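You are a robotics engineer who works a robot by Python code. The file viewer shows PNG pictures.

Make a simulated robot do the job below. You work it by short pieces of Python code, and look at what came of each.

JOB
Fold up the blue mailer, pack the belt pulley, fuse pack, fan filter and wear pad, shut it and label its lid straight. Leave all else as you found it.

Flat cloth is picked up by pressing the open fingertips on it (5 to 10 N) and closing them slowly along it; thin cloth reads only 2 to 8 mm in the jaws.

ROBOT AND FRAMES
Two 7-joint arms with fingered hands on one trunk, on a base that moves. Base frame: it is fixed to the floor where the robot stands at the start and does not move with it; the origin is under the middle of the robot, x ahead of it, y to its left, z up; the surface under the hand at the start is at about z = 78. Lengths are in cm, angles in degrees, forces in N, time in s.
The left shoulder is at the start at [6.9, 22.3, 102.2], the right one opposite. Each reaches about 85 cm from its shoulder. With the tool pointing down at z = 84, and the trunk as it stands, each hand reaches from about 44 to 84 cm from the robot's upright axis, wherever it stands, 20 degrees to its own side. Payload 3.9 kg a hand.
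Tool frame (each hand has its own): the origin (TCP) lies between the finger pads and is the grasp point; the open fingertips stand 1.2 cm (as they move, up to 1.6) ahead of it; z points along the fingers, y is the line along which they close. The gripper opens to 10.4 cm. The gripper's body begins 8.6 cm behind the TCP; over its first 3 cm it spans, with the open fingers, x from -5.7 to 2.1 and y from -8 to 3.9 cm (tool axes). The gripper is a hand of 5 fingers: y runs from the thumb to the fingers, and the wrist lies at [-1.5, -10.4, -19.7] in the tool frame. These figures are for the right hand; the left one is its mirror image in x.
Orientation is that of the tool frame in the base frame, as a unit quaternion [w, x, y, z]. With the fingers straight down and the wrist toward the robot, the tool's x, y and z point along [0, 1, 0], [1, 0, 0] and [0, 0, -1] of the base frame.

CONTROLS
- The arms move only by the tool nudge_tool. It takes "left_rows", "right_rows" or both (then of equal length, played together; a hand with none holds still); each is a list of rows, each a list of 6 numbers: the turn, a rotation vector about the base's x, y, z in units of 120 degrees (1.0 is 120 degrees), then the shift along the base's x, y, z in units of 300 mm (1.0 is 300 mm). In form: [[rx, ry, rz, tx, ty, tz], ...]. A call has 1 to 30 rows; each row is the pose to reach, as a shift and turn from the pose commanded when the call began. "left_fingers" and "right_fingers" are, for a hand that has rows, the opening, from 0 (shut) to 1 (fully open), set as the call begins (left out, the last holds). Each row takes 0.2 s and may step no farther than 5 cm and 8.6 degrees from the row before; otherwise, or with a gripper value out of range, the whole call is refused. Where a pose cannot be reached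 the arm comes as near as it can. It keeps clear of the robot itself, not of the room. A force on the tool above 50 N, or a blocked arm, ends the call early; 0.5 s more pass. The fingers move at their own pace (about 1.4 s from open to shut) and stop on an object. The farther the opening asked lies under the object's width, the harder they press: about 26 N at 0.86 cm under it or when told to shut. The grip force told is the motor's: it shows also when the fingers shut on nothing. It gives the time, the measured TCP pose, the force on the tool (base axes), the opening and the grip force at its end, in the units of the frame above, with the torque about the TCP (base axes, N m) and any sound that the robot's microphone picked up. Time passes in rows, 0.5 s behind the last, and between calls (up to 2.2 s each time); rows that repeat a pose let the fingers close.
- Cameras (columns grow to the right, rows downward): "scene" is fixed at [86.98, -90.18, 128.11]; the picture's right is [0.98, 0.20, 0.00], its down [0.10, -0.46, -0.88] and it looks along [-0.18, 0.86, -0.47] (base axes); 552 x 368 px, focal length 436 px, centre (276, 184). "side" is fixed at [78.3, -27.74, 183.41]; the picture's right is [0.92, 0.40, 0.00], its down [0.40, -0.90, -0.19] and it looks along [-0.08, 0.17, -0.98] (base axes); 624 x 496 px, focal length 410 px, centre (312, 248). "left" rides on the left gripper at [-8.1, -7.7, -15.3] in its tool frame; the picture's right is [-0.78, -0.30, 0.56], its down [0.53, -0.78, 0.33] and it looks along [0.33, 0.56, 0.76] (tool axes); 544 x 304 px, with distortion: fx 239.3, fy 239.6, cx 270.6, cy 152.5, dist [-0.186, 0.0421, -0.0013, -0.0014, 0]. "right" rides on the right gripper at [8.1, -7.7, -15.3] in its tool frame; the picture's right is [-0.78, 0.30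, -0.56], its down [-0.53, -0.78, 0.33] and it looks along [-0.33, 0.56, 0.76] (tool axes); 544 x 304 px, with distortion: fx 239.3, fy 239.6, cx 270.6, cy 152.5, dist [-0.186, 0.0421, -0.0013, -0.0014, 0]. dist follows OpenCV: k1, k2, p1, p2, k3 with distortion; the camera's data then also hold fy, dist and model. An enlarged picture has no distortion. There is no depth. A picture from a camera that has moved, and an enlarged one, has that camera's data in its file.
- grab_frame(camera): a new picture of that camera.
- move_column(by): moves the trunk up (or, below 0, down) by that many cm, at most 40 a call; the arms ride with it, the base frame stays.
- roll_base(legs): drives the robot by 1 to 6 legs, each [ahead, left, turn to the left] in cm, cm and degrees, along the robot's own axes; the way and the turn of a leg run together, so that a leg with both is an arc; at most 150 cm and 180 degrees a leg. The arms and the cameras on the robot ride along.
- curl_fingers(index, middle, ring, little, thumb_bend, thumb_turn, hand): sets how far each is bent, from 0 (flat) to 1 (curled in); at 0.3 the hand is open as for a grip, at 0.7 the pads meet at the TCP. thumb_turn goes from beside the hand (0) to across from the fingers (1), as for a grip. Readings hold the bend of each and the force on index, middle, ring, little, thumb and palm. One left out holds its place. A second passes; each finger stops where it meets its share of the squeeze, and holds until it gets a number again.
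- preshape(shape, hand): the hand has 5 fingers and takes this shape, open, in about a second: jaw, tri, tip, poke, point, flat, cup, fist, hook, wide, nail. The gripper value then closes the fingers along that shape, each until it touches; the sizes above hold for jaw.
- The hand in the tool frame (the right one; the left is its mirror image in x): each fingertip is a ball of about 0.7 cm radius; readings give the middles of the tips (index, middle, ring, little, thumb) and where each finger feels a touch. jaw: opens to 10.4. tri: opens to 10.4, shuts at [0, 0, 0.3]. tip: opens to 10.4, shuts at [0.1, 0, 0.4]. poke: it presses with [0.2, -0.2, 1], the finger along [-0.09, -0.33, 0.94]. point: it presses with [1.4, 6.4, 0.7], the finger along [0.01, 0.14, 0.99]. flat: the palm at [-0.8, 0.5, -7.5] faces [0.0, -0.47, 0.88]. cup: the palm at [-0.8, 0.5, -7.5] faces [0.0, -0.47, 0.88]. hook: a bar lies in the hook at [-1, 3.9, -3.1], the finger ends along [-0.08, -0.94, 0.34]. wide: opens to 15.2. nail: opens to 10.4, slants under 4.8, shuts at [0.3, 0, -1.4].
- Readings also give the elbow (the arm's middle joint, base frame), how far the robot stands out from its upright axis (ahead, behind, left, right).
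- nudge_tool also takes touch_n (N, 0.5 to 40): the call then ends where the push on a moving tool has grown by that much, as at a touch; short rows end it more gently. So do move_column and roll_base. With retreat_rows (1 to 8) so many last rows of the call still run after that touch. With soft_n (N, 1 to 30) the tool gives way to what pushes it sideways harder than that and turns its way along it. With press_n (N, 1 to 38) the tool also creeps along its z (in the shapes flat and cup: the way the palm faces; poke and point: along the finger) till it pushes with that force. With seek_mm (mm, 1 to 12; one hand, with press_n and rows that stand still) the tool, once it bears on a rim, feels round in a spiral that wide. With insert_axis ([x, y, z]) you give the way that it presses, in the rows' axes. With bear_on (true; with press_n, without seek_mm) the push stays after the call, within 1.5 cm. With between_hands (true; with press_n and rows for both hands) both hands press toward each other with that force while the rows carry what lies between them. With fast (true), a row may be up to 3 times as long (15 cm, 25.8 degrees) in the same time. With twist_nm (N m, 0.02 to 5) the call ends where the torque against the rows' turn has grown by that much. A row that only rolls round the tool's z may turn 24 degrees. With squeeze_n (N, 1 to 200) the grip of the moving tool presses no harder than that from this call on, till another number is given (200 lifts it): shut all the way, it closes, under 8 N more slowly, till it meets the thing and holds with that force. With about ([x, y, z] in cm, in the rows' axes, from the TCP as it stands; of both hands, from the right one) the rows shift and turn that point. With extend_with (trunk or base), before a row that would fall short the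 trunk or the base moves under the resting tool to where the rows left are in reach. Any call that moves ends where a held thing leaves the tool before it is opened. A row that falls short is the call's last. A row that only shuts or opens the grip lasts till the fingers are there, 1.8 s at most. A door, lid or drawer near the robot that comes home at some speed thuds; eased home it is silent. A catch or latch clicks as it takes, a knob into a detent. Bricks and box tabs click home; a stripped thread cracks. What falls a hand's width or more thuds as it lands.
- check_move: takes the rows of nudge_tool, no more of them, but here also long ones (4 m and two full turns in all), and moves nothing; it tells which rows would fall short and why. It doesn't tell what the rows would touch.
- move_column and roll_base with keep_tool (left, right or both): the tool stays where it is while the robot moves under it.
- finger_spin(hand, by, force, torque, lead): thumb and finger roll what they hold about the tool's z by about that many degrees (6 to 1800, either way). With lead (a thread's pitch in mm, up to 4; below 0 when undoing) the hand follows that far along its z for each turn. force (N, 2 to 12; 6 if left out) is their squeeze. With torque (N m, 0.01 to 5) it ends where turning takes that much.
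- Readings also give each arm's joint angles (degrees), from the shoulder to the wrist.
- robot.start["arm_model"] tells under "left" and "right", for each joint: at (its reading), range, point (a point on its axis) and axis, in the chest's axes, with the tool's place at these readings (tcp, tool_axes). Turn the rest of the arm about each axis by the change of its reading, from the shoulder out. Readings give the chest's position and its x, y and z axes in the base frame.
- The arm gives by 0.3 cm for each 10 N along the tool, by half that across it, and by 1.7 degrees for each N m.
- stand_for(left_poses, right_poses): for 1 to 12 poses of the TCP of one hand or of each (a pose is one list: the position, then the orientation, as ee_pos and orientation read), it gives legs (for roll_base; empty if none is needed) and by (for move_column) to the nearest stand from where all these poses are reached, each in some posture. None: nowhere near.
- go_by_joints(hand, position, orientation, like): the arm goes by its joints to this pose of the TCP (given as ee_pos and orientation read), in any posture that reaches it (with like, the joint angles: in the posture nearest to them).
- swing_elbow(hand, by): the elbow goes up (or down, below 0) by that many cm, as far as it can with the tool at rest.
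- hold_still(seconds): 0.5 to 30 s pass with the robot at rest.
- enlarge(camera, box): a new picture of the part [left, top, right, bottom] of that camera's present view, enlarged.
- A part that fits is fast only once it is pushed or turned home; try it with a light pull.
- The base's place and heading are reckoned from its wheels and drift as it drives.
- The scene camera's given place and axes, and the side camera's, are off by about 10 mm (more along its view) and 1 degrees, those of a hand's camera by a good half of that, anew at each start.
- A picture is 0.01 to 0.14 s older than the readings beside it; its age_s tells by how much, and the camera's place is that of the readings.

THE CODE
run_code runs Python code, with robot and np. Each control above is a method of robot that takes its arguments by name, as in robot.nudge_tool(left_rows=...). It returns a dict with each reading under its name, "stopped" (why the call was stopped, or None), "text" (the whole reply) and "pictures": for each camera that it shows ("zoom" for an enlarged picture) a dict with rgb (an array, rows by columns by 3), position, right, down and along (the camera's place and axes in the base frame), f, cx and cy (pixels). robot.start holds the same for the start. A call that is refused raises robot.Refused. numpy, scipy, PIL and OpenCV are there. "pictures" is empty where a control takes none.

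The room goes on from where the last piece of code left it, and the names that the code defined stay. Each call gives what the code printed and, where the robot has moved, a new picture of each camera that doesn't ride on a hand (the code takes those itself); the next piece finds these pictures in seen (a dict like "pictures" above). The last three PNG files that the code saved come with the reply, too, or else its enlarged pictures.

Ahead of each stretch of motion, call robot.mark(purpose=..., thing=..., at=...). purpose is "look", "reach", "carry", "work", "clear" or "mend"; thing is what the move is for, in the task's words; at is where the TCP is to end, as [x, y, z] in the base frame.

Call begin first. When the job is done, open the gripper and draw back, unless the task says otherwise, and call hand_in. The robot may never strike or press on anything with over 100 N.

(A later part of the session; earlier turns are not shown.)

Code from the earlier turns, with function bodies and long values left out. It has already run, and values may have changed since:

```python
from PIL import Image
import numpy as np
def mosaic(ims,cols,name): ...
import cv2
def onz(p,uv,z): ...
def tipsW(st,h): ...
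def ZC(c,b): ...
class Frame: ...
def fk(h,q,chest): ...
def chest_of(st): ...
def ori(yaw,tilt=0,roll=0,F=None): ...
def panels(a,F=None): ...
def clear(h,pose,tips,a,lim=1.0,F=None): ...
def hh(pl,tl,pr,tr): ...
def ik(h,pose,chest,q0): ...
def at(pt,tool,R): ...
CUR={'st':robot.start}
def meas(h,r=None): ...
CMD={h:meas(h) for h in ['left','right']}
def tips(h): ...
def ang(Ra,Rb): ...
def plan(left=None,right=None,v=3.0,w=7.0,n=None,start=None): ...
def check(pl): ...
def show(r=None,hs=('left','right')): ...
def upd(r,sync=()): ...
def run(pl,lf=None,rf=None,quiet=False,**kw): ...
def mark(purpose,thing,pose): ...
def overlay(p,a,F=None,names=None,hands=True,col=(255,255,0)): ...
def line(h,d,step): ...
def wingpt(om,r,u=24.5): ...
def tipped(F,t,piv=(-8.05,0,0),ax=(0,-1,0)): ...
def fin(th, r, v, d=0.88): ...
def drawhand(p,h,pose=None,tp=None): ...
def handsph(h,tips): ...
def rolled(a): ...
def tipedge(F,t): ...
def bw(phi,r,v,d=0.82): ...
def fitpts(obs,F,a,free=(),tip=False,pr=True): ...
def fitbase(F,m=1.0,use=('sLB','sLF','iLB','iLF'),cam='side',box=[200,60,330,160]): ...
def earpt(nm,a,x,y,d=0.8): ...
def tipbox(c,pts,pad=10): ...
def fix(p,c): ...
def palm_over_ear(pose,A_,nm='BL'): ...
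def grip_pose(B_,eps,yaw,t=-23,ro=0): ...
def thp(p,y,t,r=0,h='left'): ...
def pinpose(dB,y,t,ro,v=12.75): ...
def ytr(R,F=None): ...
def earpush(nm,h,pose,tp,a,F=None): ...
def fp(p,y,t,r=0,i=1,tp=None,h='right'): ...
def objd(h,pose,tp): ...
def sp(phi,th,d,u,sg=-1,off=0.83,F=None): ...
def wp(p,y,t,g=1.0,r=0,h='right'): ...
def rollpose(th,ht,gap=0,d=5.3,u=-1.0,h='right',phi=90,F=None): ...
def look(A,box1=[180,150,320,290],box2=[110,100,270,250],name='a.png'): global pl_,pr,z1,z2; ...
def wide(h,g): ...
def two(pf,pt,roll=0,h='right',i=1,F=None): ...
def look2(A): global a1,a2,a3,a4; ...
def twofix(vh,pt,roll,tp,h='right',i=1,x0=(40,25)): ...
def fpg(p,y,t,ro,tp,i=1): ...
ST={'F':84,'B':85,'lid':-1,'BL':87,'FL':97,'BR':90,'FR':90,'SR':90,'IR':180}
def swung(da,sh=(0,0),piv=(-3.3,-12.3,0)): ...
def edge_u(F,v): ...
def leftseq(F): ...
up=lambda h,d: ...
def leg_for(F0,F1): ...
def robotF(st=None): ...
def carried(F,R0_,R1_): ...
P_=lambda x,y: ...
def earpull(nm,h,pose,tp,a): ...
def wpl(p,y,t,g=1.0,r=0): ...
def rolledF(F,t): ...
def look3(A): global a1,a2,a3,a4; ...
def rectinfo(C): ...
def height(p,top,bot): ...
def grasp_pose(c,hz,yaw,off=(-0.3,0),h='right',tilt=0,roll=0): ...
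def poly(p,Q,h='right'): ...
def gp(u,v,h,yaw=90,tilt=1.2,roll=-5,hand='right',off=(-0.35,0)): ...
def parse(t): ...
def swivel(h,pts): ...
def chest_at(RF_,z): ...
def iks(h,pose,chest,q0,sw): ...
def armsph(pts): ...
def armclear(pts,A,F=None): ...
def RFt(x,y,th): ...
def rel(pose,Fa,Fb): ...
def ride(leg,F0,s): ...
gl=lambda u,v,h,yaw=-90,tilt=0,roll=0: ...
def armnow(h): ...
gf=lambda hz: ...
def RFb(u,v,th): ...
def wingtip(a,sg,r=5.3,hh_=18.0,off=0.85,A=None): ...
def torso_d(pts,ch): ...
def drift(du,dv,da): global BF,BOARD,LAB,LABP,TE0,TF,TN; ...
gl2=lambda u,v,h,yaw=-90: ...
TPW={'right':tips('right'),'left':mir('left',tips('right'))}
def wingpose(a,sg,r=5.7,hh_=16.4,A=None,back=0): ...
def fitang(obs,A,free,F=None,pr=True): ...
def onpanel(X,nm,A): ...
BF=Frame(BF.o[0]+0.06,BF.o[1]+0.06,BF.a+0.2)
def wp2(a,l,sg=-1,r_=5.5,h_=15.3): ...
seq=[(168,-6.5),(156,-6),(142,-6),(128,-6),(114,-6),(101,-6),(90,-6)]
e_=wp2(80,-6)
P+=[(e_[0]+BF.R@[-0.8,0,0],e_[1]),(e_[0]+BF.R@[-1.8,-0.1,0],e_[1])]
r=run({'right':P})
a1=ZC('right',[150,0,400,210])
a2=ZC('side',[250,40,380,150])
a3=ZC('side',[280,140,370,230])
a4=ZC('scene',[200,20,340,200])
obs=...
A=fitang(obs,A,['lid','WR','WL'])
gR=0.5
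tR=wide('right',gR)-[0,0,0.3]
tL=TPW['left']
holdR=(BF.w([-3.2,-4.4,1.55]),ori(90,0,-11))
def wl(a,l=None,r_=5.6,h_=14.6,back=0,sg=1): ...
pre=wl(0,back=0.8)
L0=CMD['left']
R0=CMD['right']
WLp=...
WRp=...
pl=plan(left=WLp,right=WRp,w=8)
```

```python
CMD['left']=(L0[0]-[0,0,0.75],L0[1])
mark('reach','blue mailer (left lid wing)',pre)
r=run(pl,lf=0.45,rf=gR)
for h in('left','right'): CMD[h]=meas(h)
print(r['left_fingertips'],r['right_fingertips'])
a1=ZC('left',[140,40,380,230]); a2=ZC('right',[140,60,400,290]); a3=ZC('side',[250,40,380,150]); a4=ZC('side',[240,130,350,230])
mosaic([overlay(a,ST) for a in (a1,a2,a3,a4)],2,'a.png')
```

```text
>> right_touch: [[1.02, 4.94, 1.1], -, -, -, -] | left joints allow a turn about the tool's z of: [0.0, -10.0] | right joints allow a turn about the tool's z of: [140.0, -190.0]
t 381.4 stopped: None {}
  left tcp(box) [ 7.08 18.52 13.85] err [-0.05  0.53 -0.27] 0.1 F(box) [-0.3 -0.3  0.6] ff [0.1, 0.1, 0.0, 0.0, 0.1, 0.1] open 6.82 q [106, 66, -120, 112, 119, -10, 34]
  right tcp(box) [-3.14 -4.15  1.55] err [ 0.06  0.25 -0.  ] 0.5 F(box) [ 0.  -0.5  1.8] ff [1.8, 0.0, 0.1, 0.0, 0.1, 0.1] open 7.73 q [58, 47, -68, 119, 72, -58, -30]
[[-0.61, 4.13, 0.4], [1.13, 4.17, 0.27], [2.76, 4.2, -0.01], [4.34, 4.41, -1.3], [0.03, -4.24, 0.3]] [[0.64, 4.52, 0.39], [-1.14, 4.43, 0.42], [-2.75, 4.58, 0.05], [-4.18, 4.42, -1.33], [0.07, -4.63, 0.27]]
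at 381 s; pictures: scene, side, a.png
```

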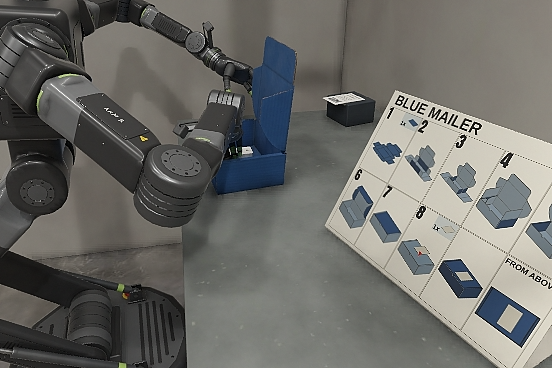

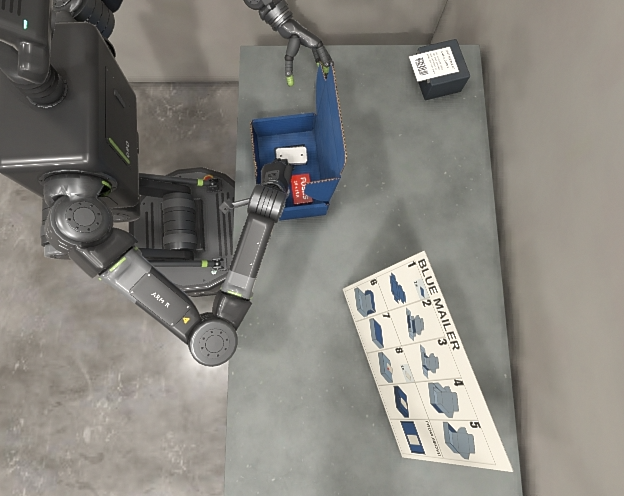

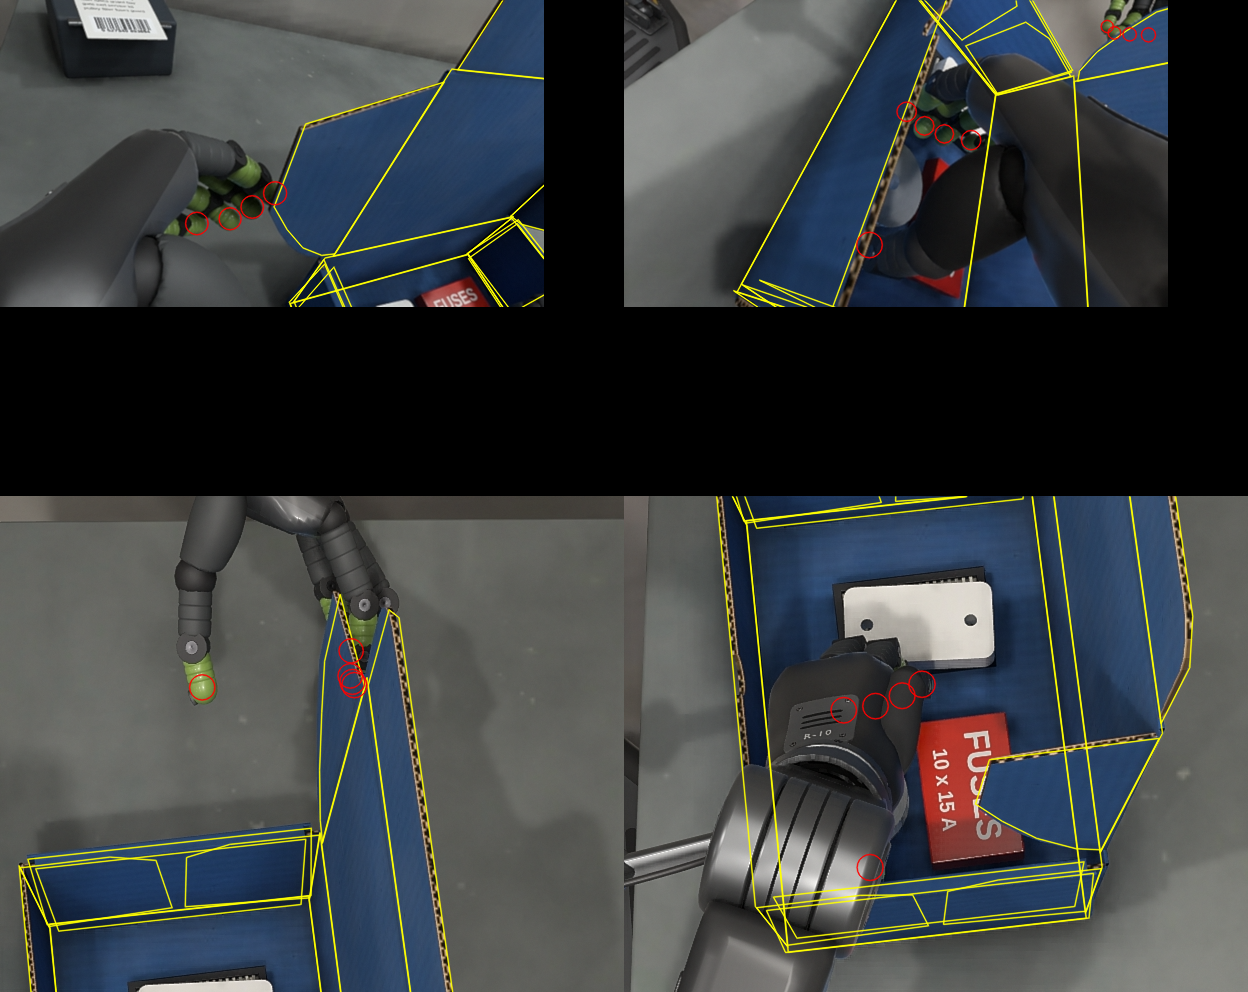

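```python
TPW['left']=tips('left')
mark('work','blue mailer (hold the tray down)',CMD['right'])
r=run({'right':[CMD['right']]*4},press_n=18,bear_on=True,insert_axis=[0,0,-1])
def sim(h,poses,q=None,ch=None,pr=True):
    q=np.array(CUR['st'][h+'_joint angles']) if q is None else q; ch=ch or chest_of(CUR['st']); out=[]
    for p in poses:
        q,e=ik(h,p,ch,q); pts=fk(h,q,ch)[2]; out.append(q)
        if pr: print('   ',BF.l(p[0]).round(1),q.round().astype(int).tolist(),'e',round(e,1),'sw',round(swivel(h,pts)),'d',round(np.linalg.norm(pts[5]-pts[1])),'torso',round(torso_d(pts,ch)))
    return out
l0=ST['lid']
seq1=[(-4,l0),(0,l0),(5,l0+1),(12,l0+2),(20,l0+3),(29,l0+3.5),(39,l0+3.5),(50,l0+3),(61,l0+2.5),(72,l0+1.5)]
seq2=[(84,l0+1),(97,l0),(111,l0-1),(125,l0-1.5),(138,l0-2),(150,l0-2.5),(160,l0-3),(167,l0-3.3),(171,l0-3.5),(173,l0-3.6)]
P=[wl(a,l,5.5,14.6) for a,l in seq1+seq2]
sim('left',P)
for p,(a,l) in list(zip(P,seq1+seq2))[::3]+[(P[-1],seq2[-1])]: print(a,clear('left',p,TPW['left'],{**ST,'WL':a,'lid':l},1.0),hh(p,TPW['left'],meas('right'),tips('right')))
check({'left':P});
```

```text
>> left_mean force: [-0.2, -0.06, -0.06] | right_mean force: [0.28, -2.44, 13.28] | right_still pressing with: 18 | right_touch: [[0.84, 4.87, 1.1], -, -, -, [0.39, -5.19, 1.11]] | right joints allow a turn about the tool's z of: [140.0, -190.0]
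t 382.5 stopped: None {}
  right tcp(box) [-3.25 -4.2   1.36] err [0. 0. 0.] 0.0 F(box) [-1.8 -1.7 17.7] ff [13.9, 0.0, 0.0, 0.1, 4.4, 0.1] open 7.65 q [57, 47, -68, 118, 72, -57, -31]
    [ 6.6 17.8 14.2] [108, 64, -123, 112, 117, -8, 37] e 0.0 sw 108 d 39 torso 29
    [ 6.3 17.9 14.3] [109, 65, -124, 113, 117, -8, 38] e 0.0 sw 108 d 38 torso 29
    [ 5.7 17.9 14.3] [113, 65, -129, 115, 115, -5, 40] e 0.0 sw 110 d 37 torso 28
    [ 4.9 17.9 14.4] [118, 64, -136, 117, 106, -1, 49] e 0.0 sw 113 d 36 torso 27
    [ 4.  17.7 14.4] [123, 63, -143, 120, 129, 3, 26] e 0.0 sw 116 d 35 torso 27
    [ 3.1 17.5 14.3] [123, 65, -143, 122, 150, 6, 5] e 0.0 sw 115 d 34 torso 25
    [ 2.2 17.  14.3] [123, 65, -144, 125, 153, 9, 0] e 0.0 sw 115 d 33 torso 24
    [ 1.4 16.3 14.3] [122, 65, -144, 128, 155, 13, -3] e 0.0 sw 115 d 31 torso 22
    [ 0.8 15.4 14.3] [120, 65, -143, 130, 156, 18, -5] e 0.0 sw 115 d 30 torso 21
    [ 0.3 14.5 14.4] [118, 64, -141, 132, 157, 22, -7] e 0.0 sw 114 d 29 torso 20
    [ 0.  13.3 14.3] [115, 63, -139, 134, 157, 28, -8] e 0.0 sw 114 d 28 torso 18
    [-0.  11.9 14.3] [111, 59, -137, 136, 157, 37, -8] e 0.0 sw 114 d 28 torso 16
    [ 0.3 10.3 14.2] [108, 54, -135, 137, 157, 47, -8] e 0.0 sw 114 d 27 torso 15
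    [ 0.8  8.8 14. ] [105, 48, -134, 137, 157, 57, -7] e 0.0 sw 115 d 27 torso 13
    [ 1.6  7.5 13.8] [102, 43, -133, 135, 157, 65, -6] e 0.0 sw 115 d 28 torso 13
    [ 2.6  6.5 13.5] [99, 39, -130, 134, 158, 71, -7] e 0.0 sw 113 d 29 torso 13
    [ 3.5  5.8 13.3] [92, 39, -124, 132, 157, 73, -11] e 0.0 sw 107 d 30 torso 13
    [ 4.2  5.4 13.1] [86, 39, -117, 130, 157, 74, -16] e 0.0 sw 100 d 30 torso 13
    [ 4.6  5.2 13. ] [80, 40, -111, 129, 156, 73, -21] e 0.0 sw 95 d 31 torso 14
    [ 4.8  5.2 12.9] [76, 41, -106, 128, 155, 72, -24] e 0.0 sw 91 d 31 torso 14
-4 {'WL': ('index3', 0.01)} (17.1, 'thumb3', 'ring1')
12 {'WL': ('index3', 0.01)} (16.8, 'thumb3', 'ring1')
39 {'WL': ('index3', 0.01)} (15.6, 'thumb3', 'middle1')
72 {'WL': ('index3', 0.01)} (13.1, 'thumb3', 'middle1')
111 {'WL': ('index3', 0.01)} (8.7, 'thumb3', 'middle1')
150 {'WL': ('index3', 0.01)} (4.7, 'thumb3', 'ring1')
171 {'lid': ('ring2', 0.18), 'WL': ('ring3', -0.25)} (3.8, 'thumb3', 'ring1')
173 {'lid': ('ring2', -0.0), 'WL': ('ring3', -0.33)} (3.8, 'thumb3', 'ring1')
check: every row is in reach
left fingertips at the last pose, as now bent (base frame): [[58.6, 18.6, 92.7], [58.2, 19.6, 91.4], [57.6, 20.6, 90.1], [56.3, 22.0, 89.6], [54.1, 12.5, 89.3]]
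at 383 s; pictures: scene, side
```

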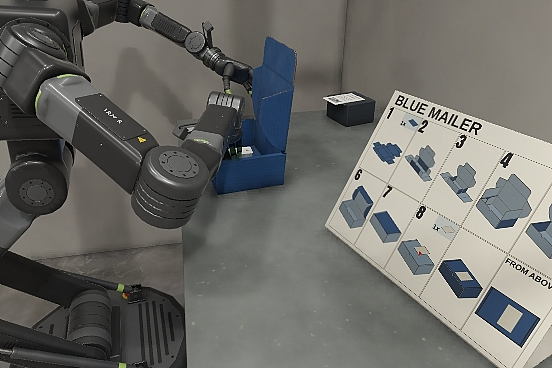

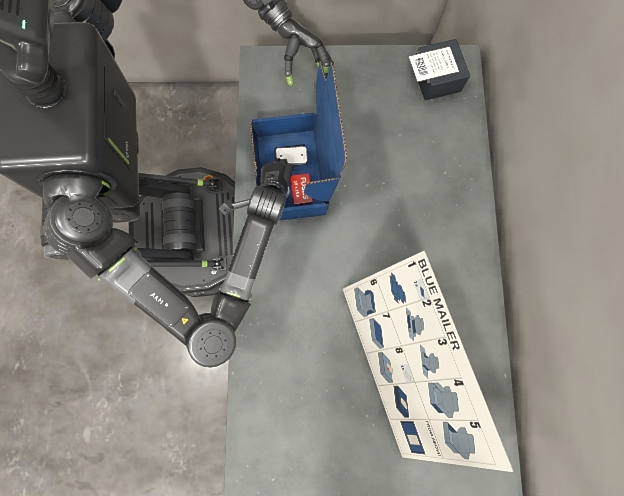

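```python
mark('work','blue mailer (left lid wing)',P[-1])
r=robot.swing_elbow(hand='left',by=-15); upd(r); show(r); print(swivel('left',armnow('left')))
CMD['left']=meas('left')
sim('left',P[::3]+[P[-1]])
r=run({'left':P[:10]}); show(r,('right',))
A={**ST,'WL':72,'lid':l0+1.5}
a1=ZC('left',[140,20,380,210]); a2=ZC('right',[330,0,544,130]); a3=ZC('side',[250,50,370,160]); a4=ZC('scene',[200,20,340,200])
mosaic([overlay(a,A) for a in (a1,a2,a3,a4)],2,'a.png')
```

```text
>> right_still pressing with: 18 | right_touch: [[1.06, 4.8, 1.12], -, -, -, [0.28, -5.08, 1.1]]
t 385.0 stopped: None {}
  left tcp(box) [ 6.75 18.35 13.88] err [-0.33 -0.17  0.03] 0.0 F(box) [-0.1 -0.8  0.6] ff [0.0, 0.0, 0.0, 0.0, 0.1, 0.1] open 6.82 q [42, 60, -41, 112, 86, -39, 50]
  right tcp(box) [-3.13 -4.28  1.52] err [ 0.13 -0.08  0.16] 0.2 F(box) [ 0.8 -3.7 18.9] ff [14.9, 0.1, 0.1, 0.0, 3.0, 0.1] open 7.53 q [57, 47, -68, 118, 73, -57, -31]
70.82729292170495
    [ 6.6 17.8 14.2] [43, 60, -41, 112, 84, -40, 52] e 0.0 sw 70 d 39 torso 28
    [ 4.9 17.9 14.4] [40, 63, -40, 117, 80, -36, 56] e 0.0 sw 73 d 36 torso 27
    [ 2.2 17.  14.3] [33, 65, -37, 125, 67, -33, 66] e 0.0 sw 74 d 33 torso 24
    [ 0.3 14.5 14.4] [24, 60, -31, 132, 49, -36, 78] e 0.0 sw 68 d 29 torso 20
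    [ 0.3 10.3 14.2] [17, 44, -29, 137, 23, -47, 85] e 0.0 sw 51 d 27 torso 15
    [ 2.6  6.5 13.5] [14, 26, -33, 134, -1, -50, 85] e 0.0 sw 32 d 29 torso 11
    [ 4.6  5.2 13. ] [12, 19, -34, 129, -13, -48, 86] e 0.0 sw 23 d 31 torso 9
    [ 4.8  5.2 12.9] [12, 18, -34, 129, -13, -48, 86] e 0.0 sw 23 d 31 torso 9
  >> left_touch: [[-0.73, 3.66, 0.68], -, -, -, -] | right_still pressing with: 18 | right_touch: [[1.03, 4.81, 1.13], -, -, -, [0.5, -5.23, 0.98]] | left joints allow a turn about the tool's z of: [20.0, -110.0]
t 387.5 stopped: None {}
  left tcp(box) [ 0.73 14.74 14.34] err [ 0.4   0.26 -0.02] 0.7 F(box) [ 2.3  4.  -1.3] ff [4.1, 0.1, 0.1, 0.1, 0.0, 0.0] open 6.8 q [27, 62, -34, 132, 47, -35, 82]
t 387.5 stopped: None {}
  right tcp(box) [-3.1  -4.33  1.48] err [ 0.15 -0.13  0.12] 0.3 F(box) [-0.3 -5.6 16.7] ff [15.0, 0.0, 0.1, 0.0, 2.2, 0.0] open 7.3 q [57, 47, -68, 118, 73, -57, -31]
at 388 s; pictures: scene, side, a.png
```

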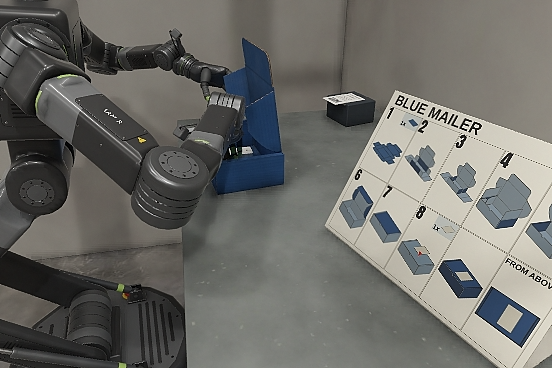

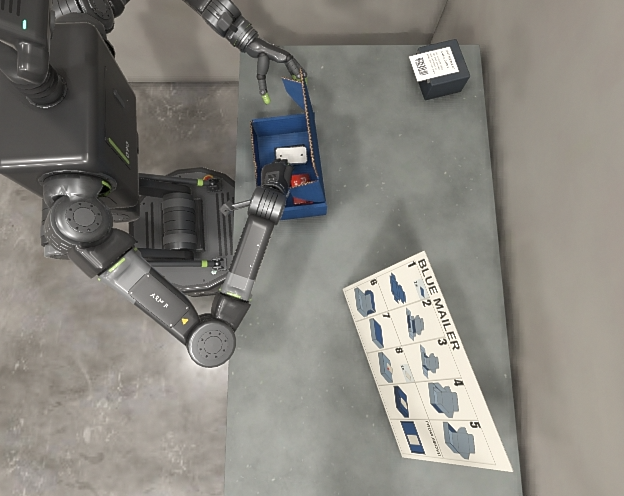

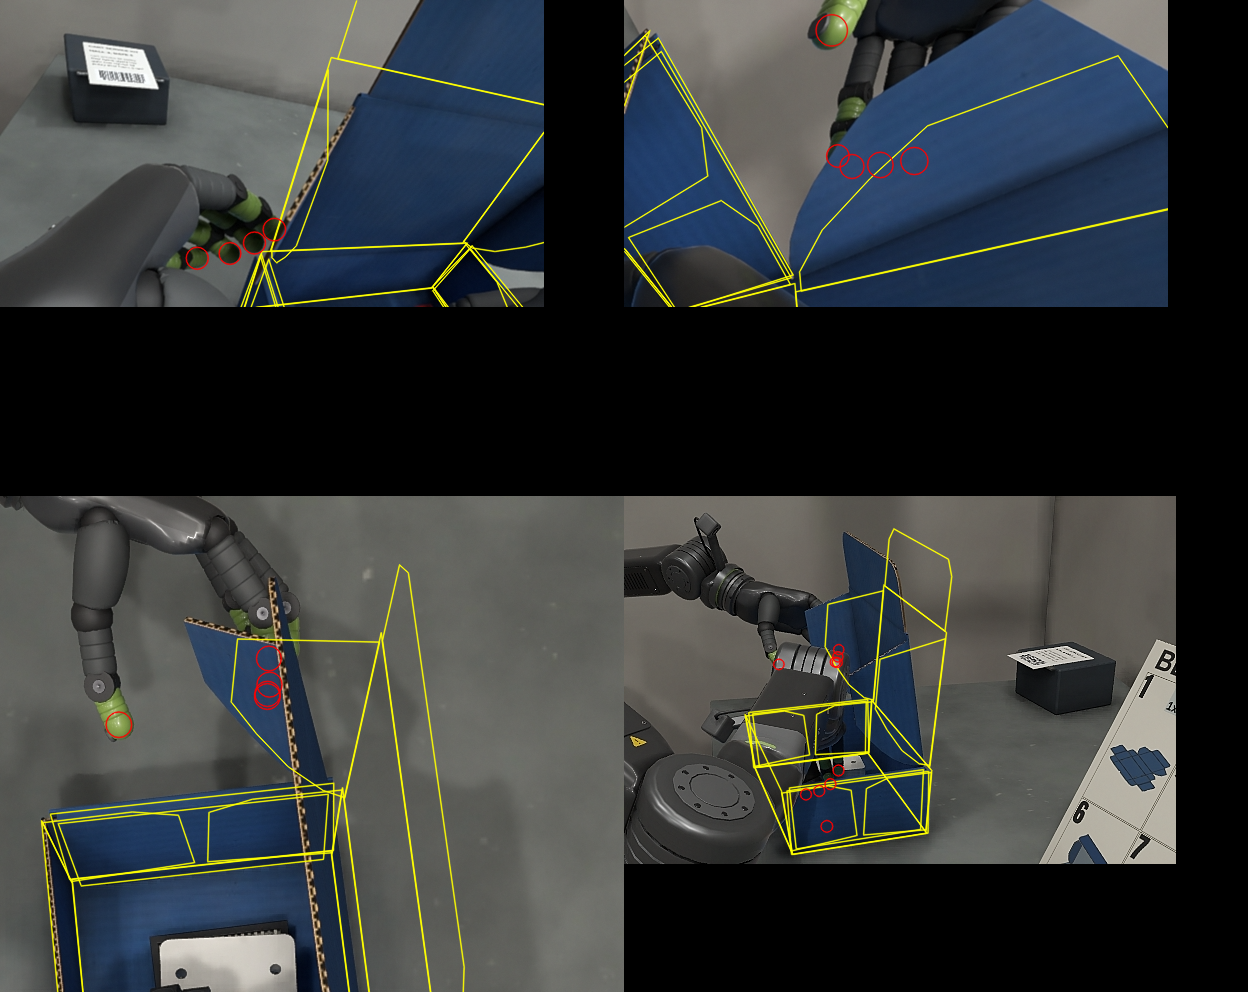

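```python
show()
print(panels(ST)['WL'][4][5])
obs=[(a3,(185,619-496),'WL',(7.05,-12.6)),(a1,(357,95),'lid',(15.8,11.55)),(a4,(806-624,609-496),'WL',(7.05,-12.6)),(a4,(908-624,634-496),'lid',(15.8,-11.55)),(a2,(1037-624,0),'WL',(7.05,-12.6))]
A=fitang(obs,{**ST,'WL':60,'lid':12},['lid','WL']); print(onpanel(tipsW(CUR['st'],'left')[0],'WL',A))
b1=ZC('side',[240,60,350,230]); b2=ZC('right',[370,20,480,140]); b3=ZC('left',[220,30,380,210]); b4=ZC('side',[280,160,345,230])
mosaic([overlay(a,A) for a in (b1,b2,b3,b4)],2,'a.png'); mosaic([a['rgb'] for a in (b1,b2,b3,b4)],2,'b.png')
```

```text
t 387.5 stopped: None {'heard': 'click, click'}
  left tcp(box) [ 0.73 14.74 14.34] err [ 0.4   0.26 -0.02] 0.7 F(box) [ 2.3  4.  -1.3] ff [4.1, 0.1, 0.1, 0.1, 0.0, 0.0] open 6.8 q [27, 62, -34, 132, 47, -35, 82]
  right tcp(box) [-3.1  -4.33  1.48] err [ 0.15 -0.13  0.12] 0.3 F(box) [-0.3 -5.6 16.7] ff [15.0, 0.0, 0.1, 0.0, 2.2, 0.0] open 7.3 q [57, 47, -68, 118, 73, -57, -31]
[  7.05 -12.6 ]
fit {'lid': np.float64(13.7), 'WL': np.float64(52.4)} res [0.37 0.17 0.7  0.25 0.65]
[ 3.86  7.46 -0.5 ]
at 388 s; pictures: a.png, b.png
```

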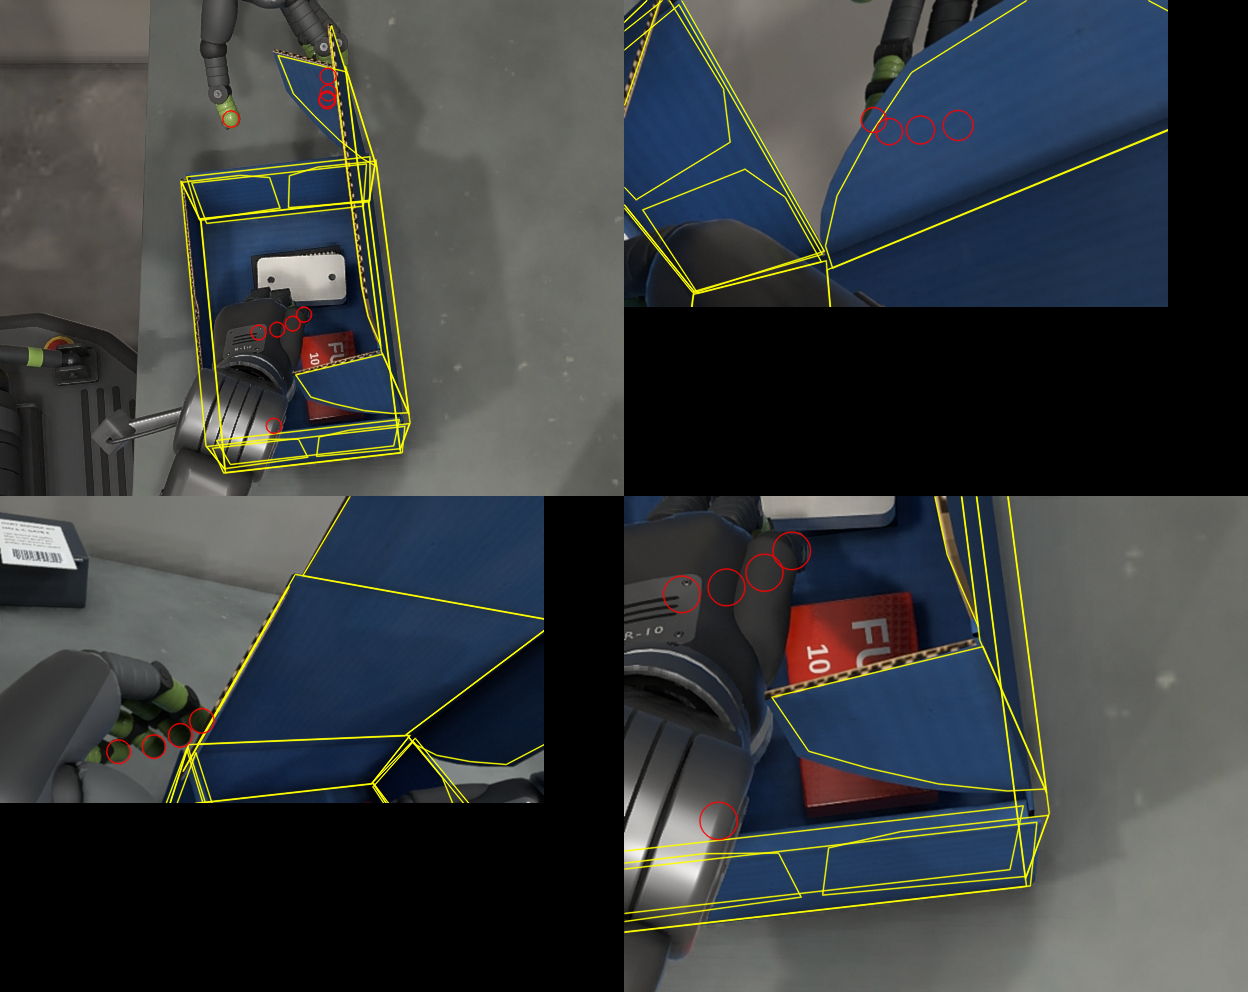

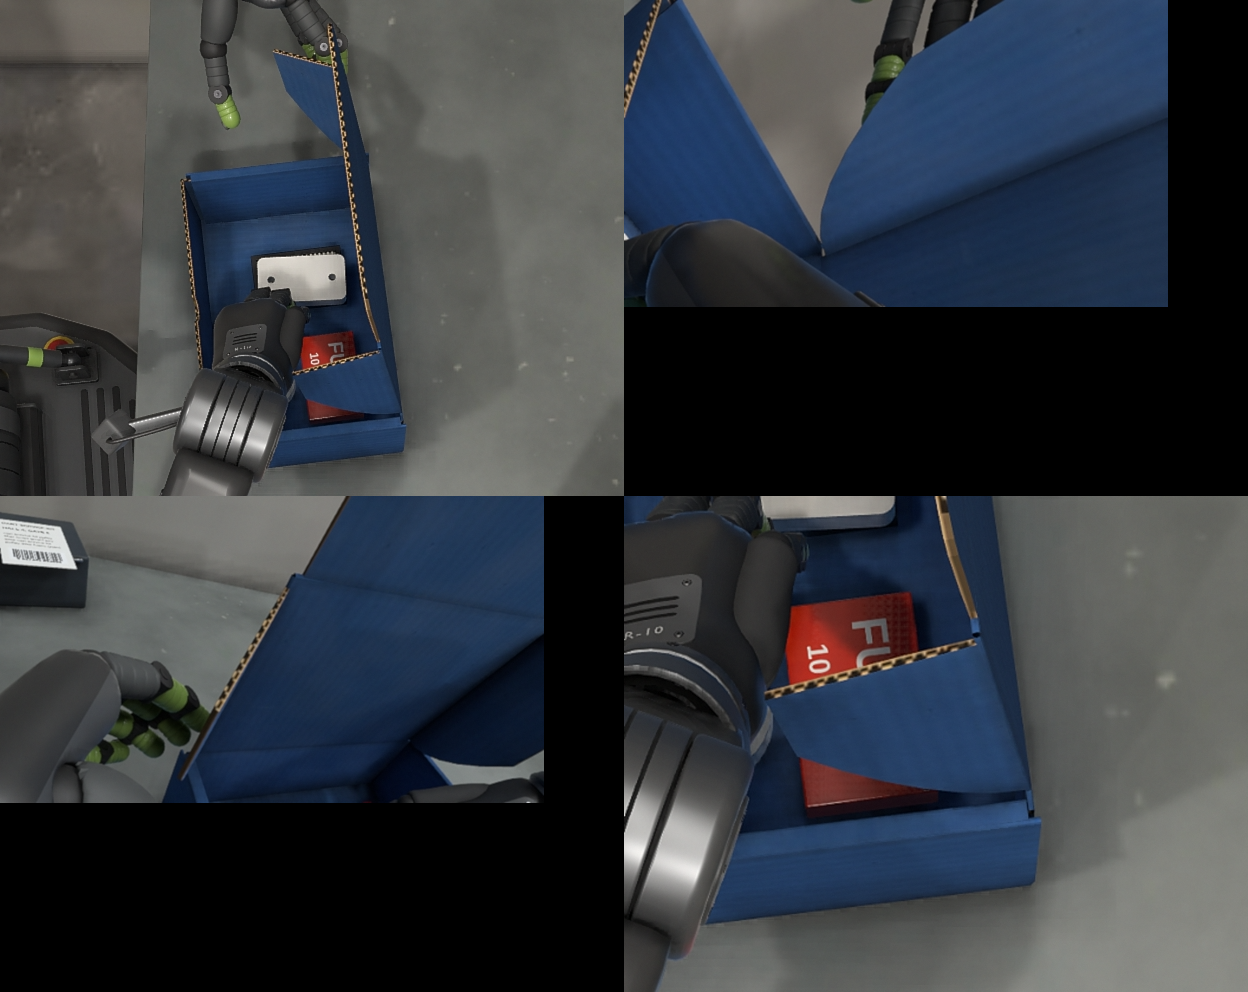

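```python
CMD['left']=(CMD['left'][0]+BF.R@[0.3,0.15,0],CMD['left'][1])
seq=[(56,13,3.9),(63,11.5,4.0),(72,9.5,4.15),(83,7,4.3),(95,4.5,4.5),(108,1.5,4.7),(121,-1,4.9),(134,-3,5.1),(146,-4.5,5.3),(157,-5.5,5.45),(165,-6,5.5),(170,-6.4,5.5),(173,-6.7,5.5),(174,-6.8,5.5)]
P=[wl(a,l,r_,15.15,back=-0.03) for a,l,r_ in seq]
print(BF.l(CMD['left'][0]).round(2),BF.l(P[0][0]).round(2),ang(CMD['left'][1],P[0][1]))
for p,(a,l,_) in list(zip(P,seq))[::2]+[(P[-1],seq[-1])]: print(a,BF.l(p[0]).round(1),clear('left',p,TPW['left'],{**ST,'WL':a,'lid':l},0.8),hh(p,TPW['left'],meas('right'),tips('right')))
ck=check({'left':P})
if 'every row is in reach' in ck['text']:
    r=run({'left':P}); show(r,('right',))
A={**ST,'WL':171,'lid':-10}
a1=ZC('left',[140,0,400,210]); a2=ZC('right',[330,0,544,130]); a3=ZC('side',[270,60,380,170]); a4=ZC('scene',[200,20,340,200])
mosaic([overlay(a,A) for a in (a1,a2,a3,a4)],2,'a.png')
```

```text
[ 0.63 14.63 14.36] [ 0.75 14.93 14.04] 2.1923592617919105
56 [ 0.7 14.9 14. ] {'WL': ('index3', -0.02)} (13.6, 'thumb3', 'middle1')
72 [ 0.3 14.  14.1] {'WL': ('index3', -0.02)} (12.7, 'thumb3', 'middle1')
95 [ 0.  12.2 14.2] {'WL': ('index3', -0.02)} (10.7, 'thumb3', 'middle1')
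121 [ 0.8  9.5 14.3] {'WL': ('index3', -0.02)} (7.9, 'thumb3', 'middle1')
146 [ 2.3  7.  14.1] {'WL': ('index3', -0.02)} (5.4, 'thumb3', 'middle1')
165 [ 4.1  5.5 13.7] {'lid': ('ring2', 0.65), 'WL': ('middle3', -0.08)} (4.1, 'thumb3', 'ring1')
173 [ 5.   5.2 13.5] {'lid': ('ring2', -0.03), 'WL': ('ring3', -0.35)} (4.1, 'thumb3', 'ring1')
174 [ 5.1  5.1 13.5] {'lid': ('ring2', -0.12), 'WL': ('ring3', -0.4)} (4.1, 'thumb3', 'ring1')
check: every row is in reach
left fingertips at the last pose, as now bent (base frame): [[58.8, 18.6, 93.2], [58.5, 19.6, 91.8], [57.8, 20.7, 90.6], [56.5, 22.1, 90.0], [54.3, 12.6, 89.8]]
  >> left_touch: [-, [1.49, 4.66, 0.78], [3.07, 4.36, 0.74], -, -] | right_still pressing with: 18 | right_touch: [[0.91, 4.81, 1.1], -, -, -, [0.27, -5.16, 1.11]] | left joints allow a turn about the tool's z of: [320.0, -60.0]
t 391.0 stopped: None {}
  left tcp(box) [ 4.82  4.98 13.65] err [-0.25 -0.16  0.2 ] 0.3 F(box) [-3.2  0.8  1.2] ff [0.0, 2.0, 1.5, 0.0, 0.0, 0.0] open 6.93 q [15, 21, -37, 130, -15, -50, 91]
t 391.0 stopped: None {}
  right tcp(box) [-3.24 -4.29  1.44] err [ 0.01 -0.09  0.08] 0.4 F(box) [-0.9 -0.9 15.7] ff [12.5, 0.0, 0.0, 0.1, 3.8, 0.1] open 7.93 q [57, 47, -68, 118, 72, -57, -30]
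at 391 s; pictures: scene, side, a.png
```

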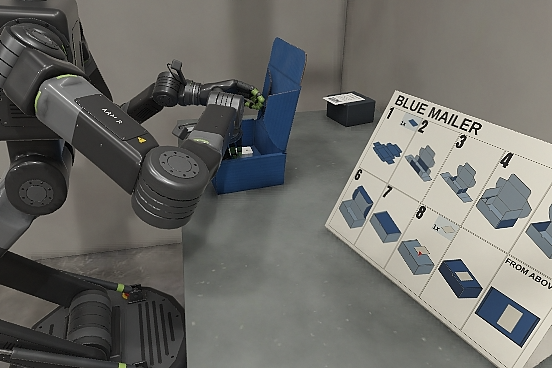

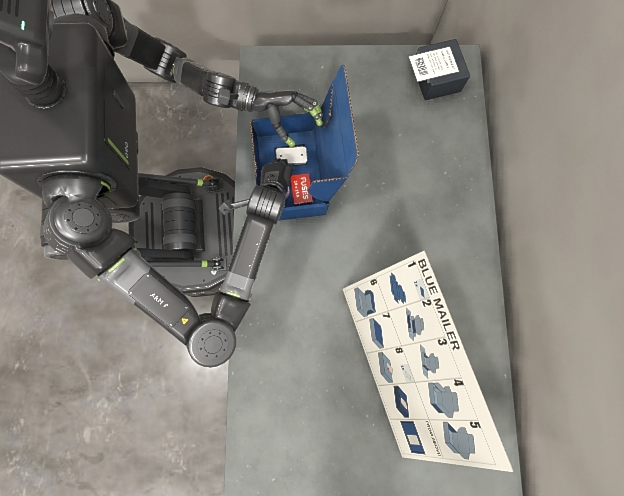

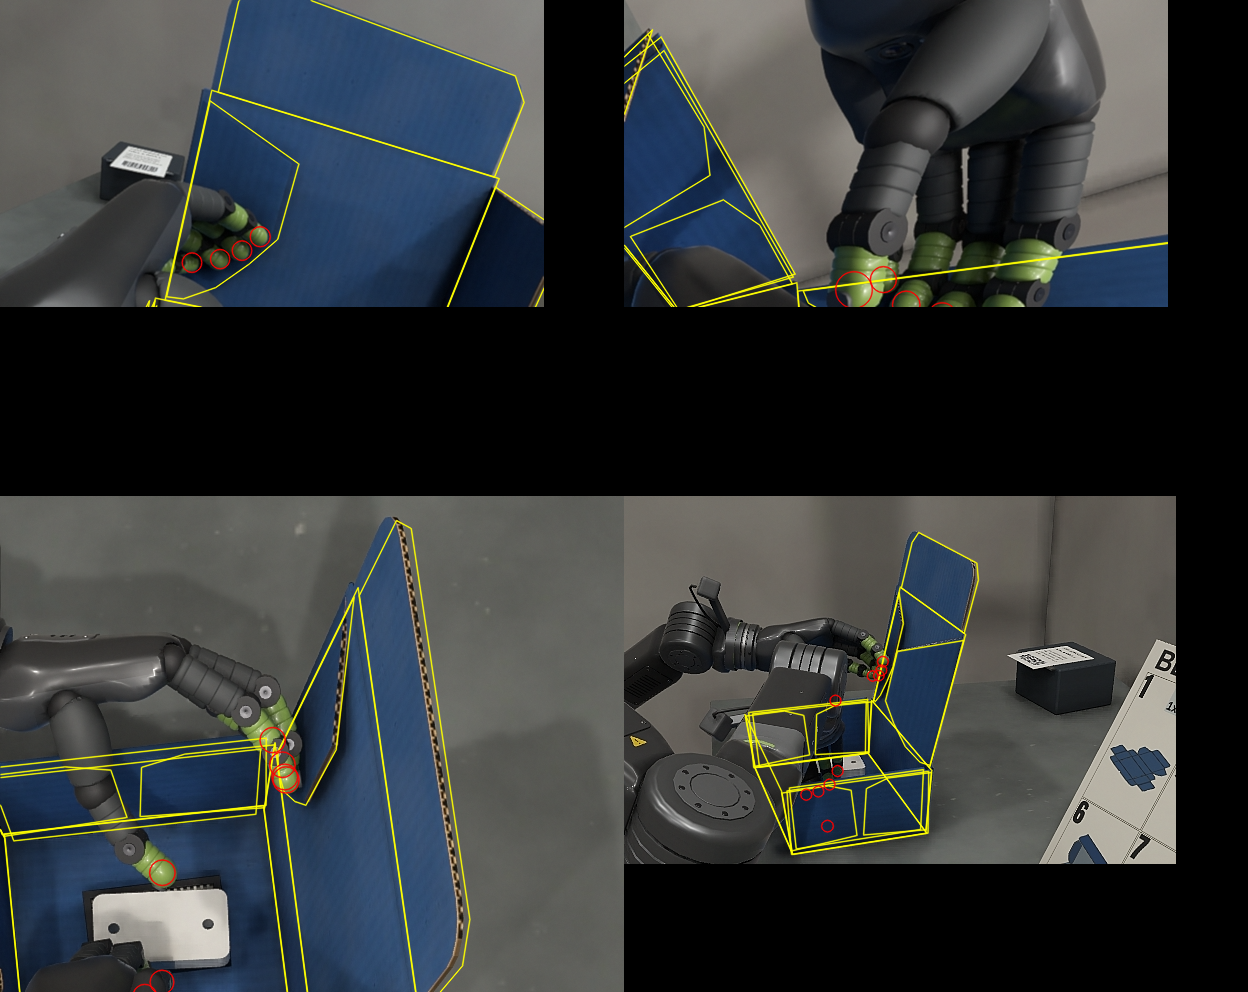

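```python
CMD['left']=(CMD['left'][0]+BF.R@[-0.15,-0.1,0.1],CMD['left'][1])
seq=[(168,-6.5),(156,-6),(142,-5.5),(128,-5),(114,-4.5),(101,-4),(90,-4)]
P=[wl(a,l,5.5,15.2) for a,l in seq]; e_=wl(78,-4,5.5,15.2); P+=[(e_[0]+BF.R@[-0.5,0.3,0],e_[1]),(e_[0]+BF.R@[-0.9,1.2,-0.2],e_[1])]
mark('clear','blue mailer (left lid wing)',P[-1])
r=run({'left':P}); show(r,('right',))
A={**ST,'WL':90,'lid':-3.5}
a1=ZC('left',[180,0,440,220]); a2=ZC('right',[280,0,544,150]); a3=ZC('side',[240,60,365,160]); a4=ZC('side',[245,140,360,232])
mosaic([overlay(a,A) for a in (a1,a2,a3,a4)],2,'a.png'); mosaic([a['rgb'] for a in (a1,a2,a3,a4)],2,'b.png')
```

```text
>> right_still pressing with: 18 | right_touch: [[0.93, 4.75, 1.13], -, -, -, [0.25, -4.68, 1.18]] | left joints allow a turn about the tool's z of: [20.0, -110.0]
t 393.9 stopped: None {}
  left tcp(box) [-0.27 15.05 14.94] err [ 0.16 -0.07  0.04] 0.3 F(box) [-0.8  0.6 -0.5] ff [0.0, 0.0, 0.0, 0.0, 0.0, 0.0] open 6.8 q [24, 64, -32, 134, 46, -33, 82]
t 393.9 stopped: None {}
  right tcp(box) [-3.24 -4.06  1.41] err [0.02 0.14 0.05] 0.2 F(box) [-2.3 -0.3 18. ] ff [10.7, 0.1, 0.0, 0.0, 7.5, 0.1] open 7.19 q [57, 47, -68, 118, 72, -57, -30]
at 394 s; pictures: scene, side, a.png, b.png
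```

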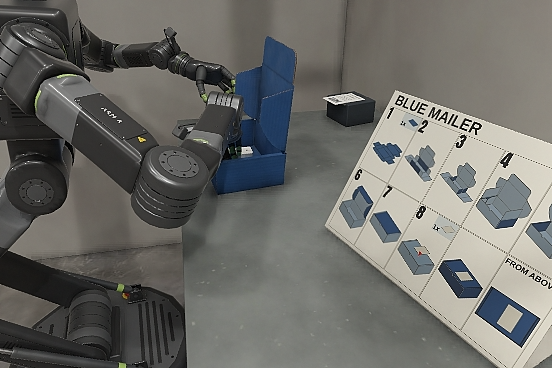

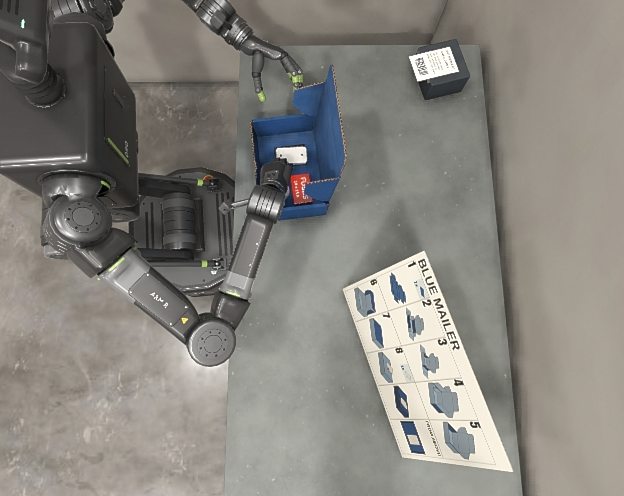

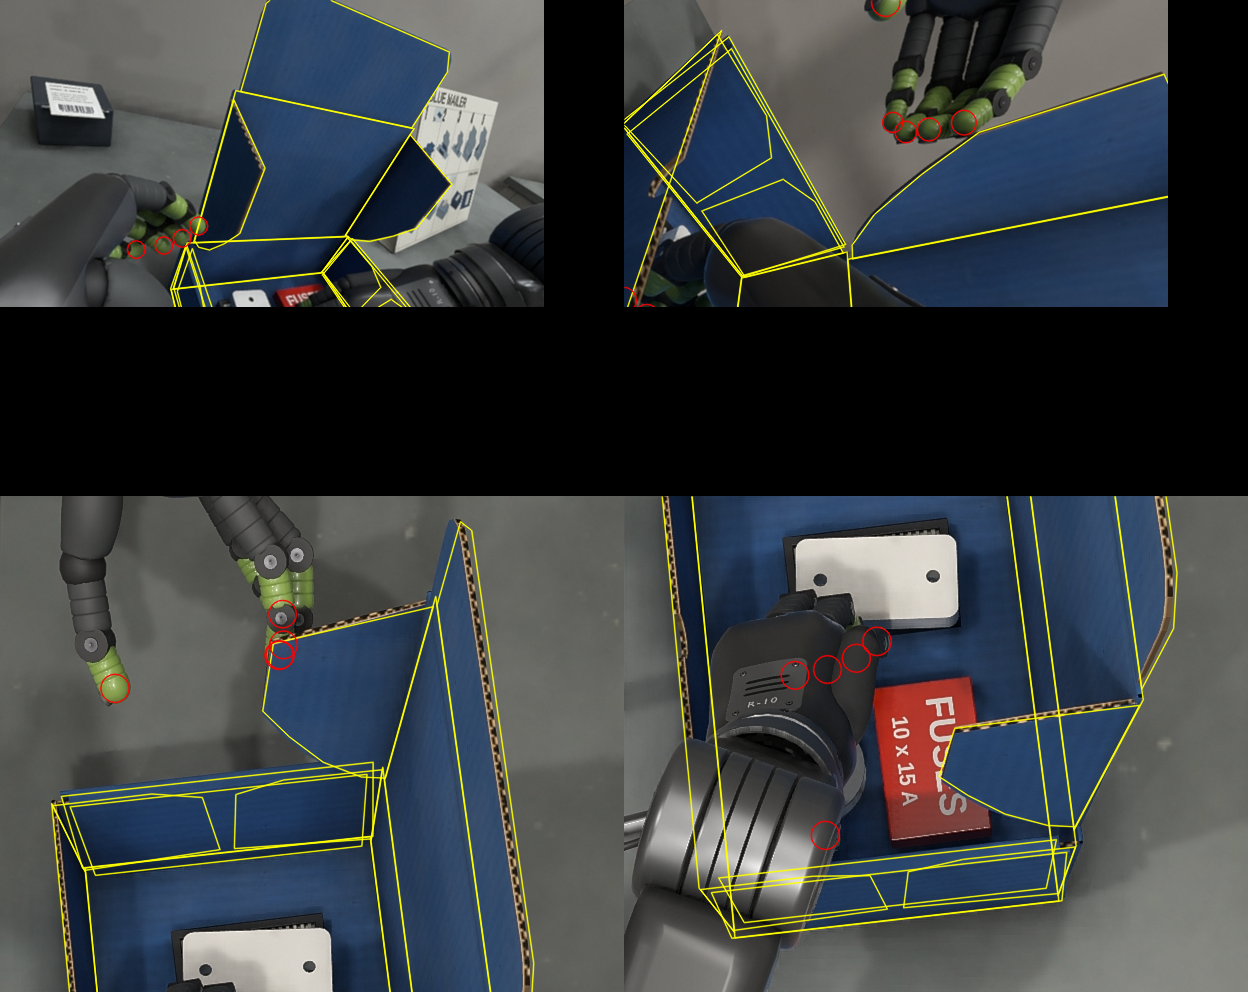

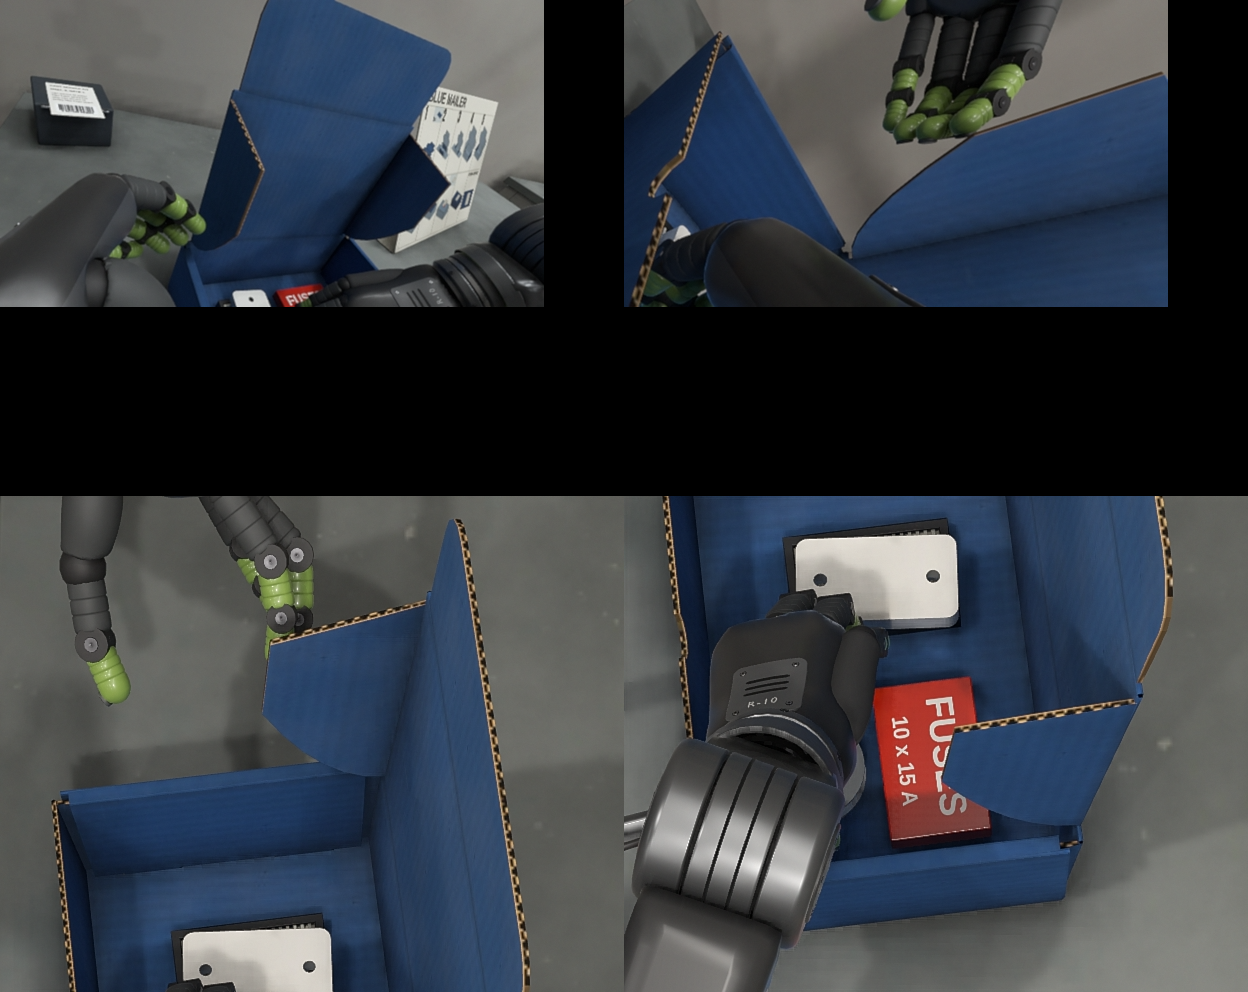

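```python
S=lambda x,y:(x-624*(x>=624),y-496*(y>=496))
print(panels(ST)['F'][2]@BF.R, panels(ST)['B'][2]@BF.R)
obs=[(a3,S(54,802),'F',(7.95,-12.3)),(a3,S(430,593),'lid',(15.8,11.55)),(a3,S(271,642),'WL',(7.05,-12.6)),(a4,S(1141,692),'lid',(15.8,-11.55)),(a4,S(955,730),'WR',(7.05,12.6)),(a4,S(1080,843),'B',(7.95,-12.3)),(a4,S(1063,899),'base',(8.15,-12.73,-0.1)),
(a1,(235,91),'lid',(15.8,11.55)),(a1,(263,169),'WL',(7.05,-12.6)),(a1,(449,184),'WR',(7.05,12.6)),(a2,S(722,33),'F',(7.95,-12.3)),(a2,S(1163,73),'WL',(7.05,-12.6))]
F_,A=fitpts(obs,BF,{**ST,'WL':90},['lid','WL','WR','B','F']); print(BF.o,BF.a)
for uv in [(61,790),(63,803),(250,771),(251,783),(325,763)]: print(F_.l(onz(a3,S(*uv),86.35)).round(2))
b1=ZC('side',[245,105,305,135]); b2=ZC('right',[310,0,400,130]); Image.fromarray(np.vstack([cv2.resize(b1['rgb'],(1248,992))[200:800],cv2.resize(overlay(b1,A,F_),(1248,992))[200:800]])).save('a.png')
```

```text
[-5.1965826e-17 -1.0000000e+00  0.0000000e+00] [5.1965826e-17 1.0000000e+00 0.0000000e+00]
fit [54.52  9.17 32.23 -2.23 90.37 92.97 84.93 86.36] res [0.01 0.07 0.03 0.12 0.07 0.08 0.06 0.06 0.06 0.14 0.04 0.13]
[54.52090047  9.06676989 78.        ] 31.8
[-8.1  12.78  8.35]
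[-8.07 12.03  8.35]
[ 1.8  12.61  8.35]
[ 1.77 11.93  8.35]
[ 5.74 12.57  8.35]
at 394 s; pictures: a.png
```

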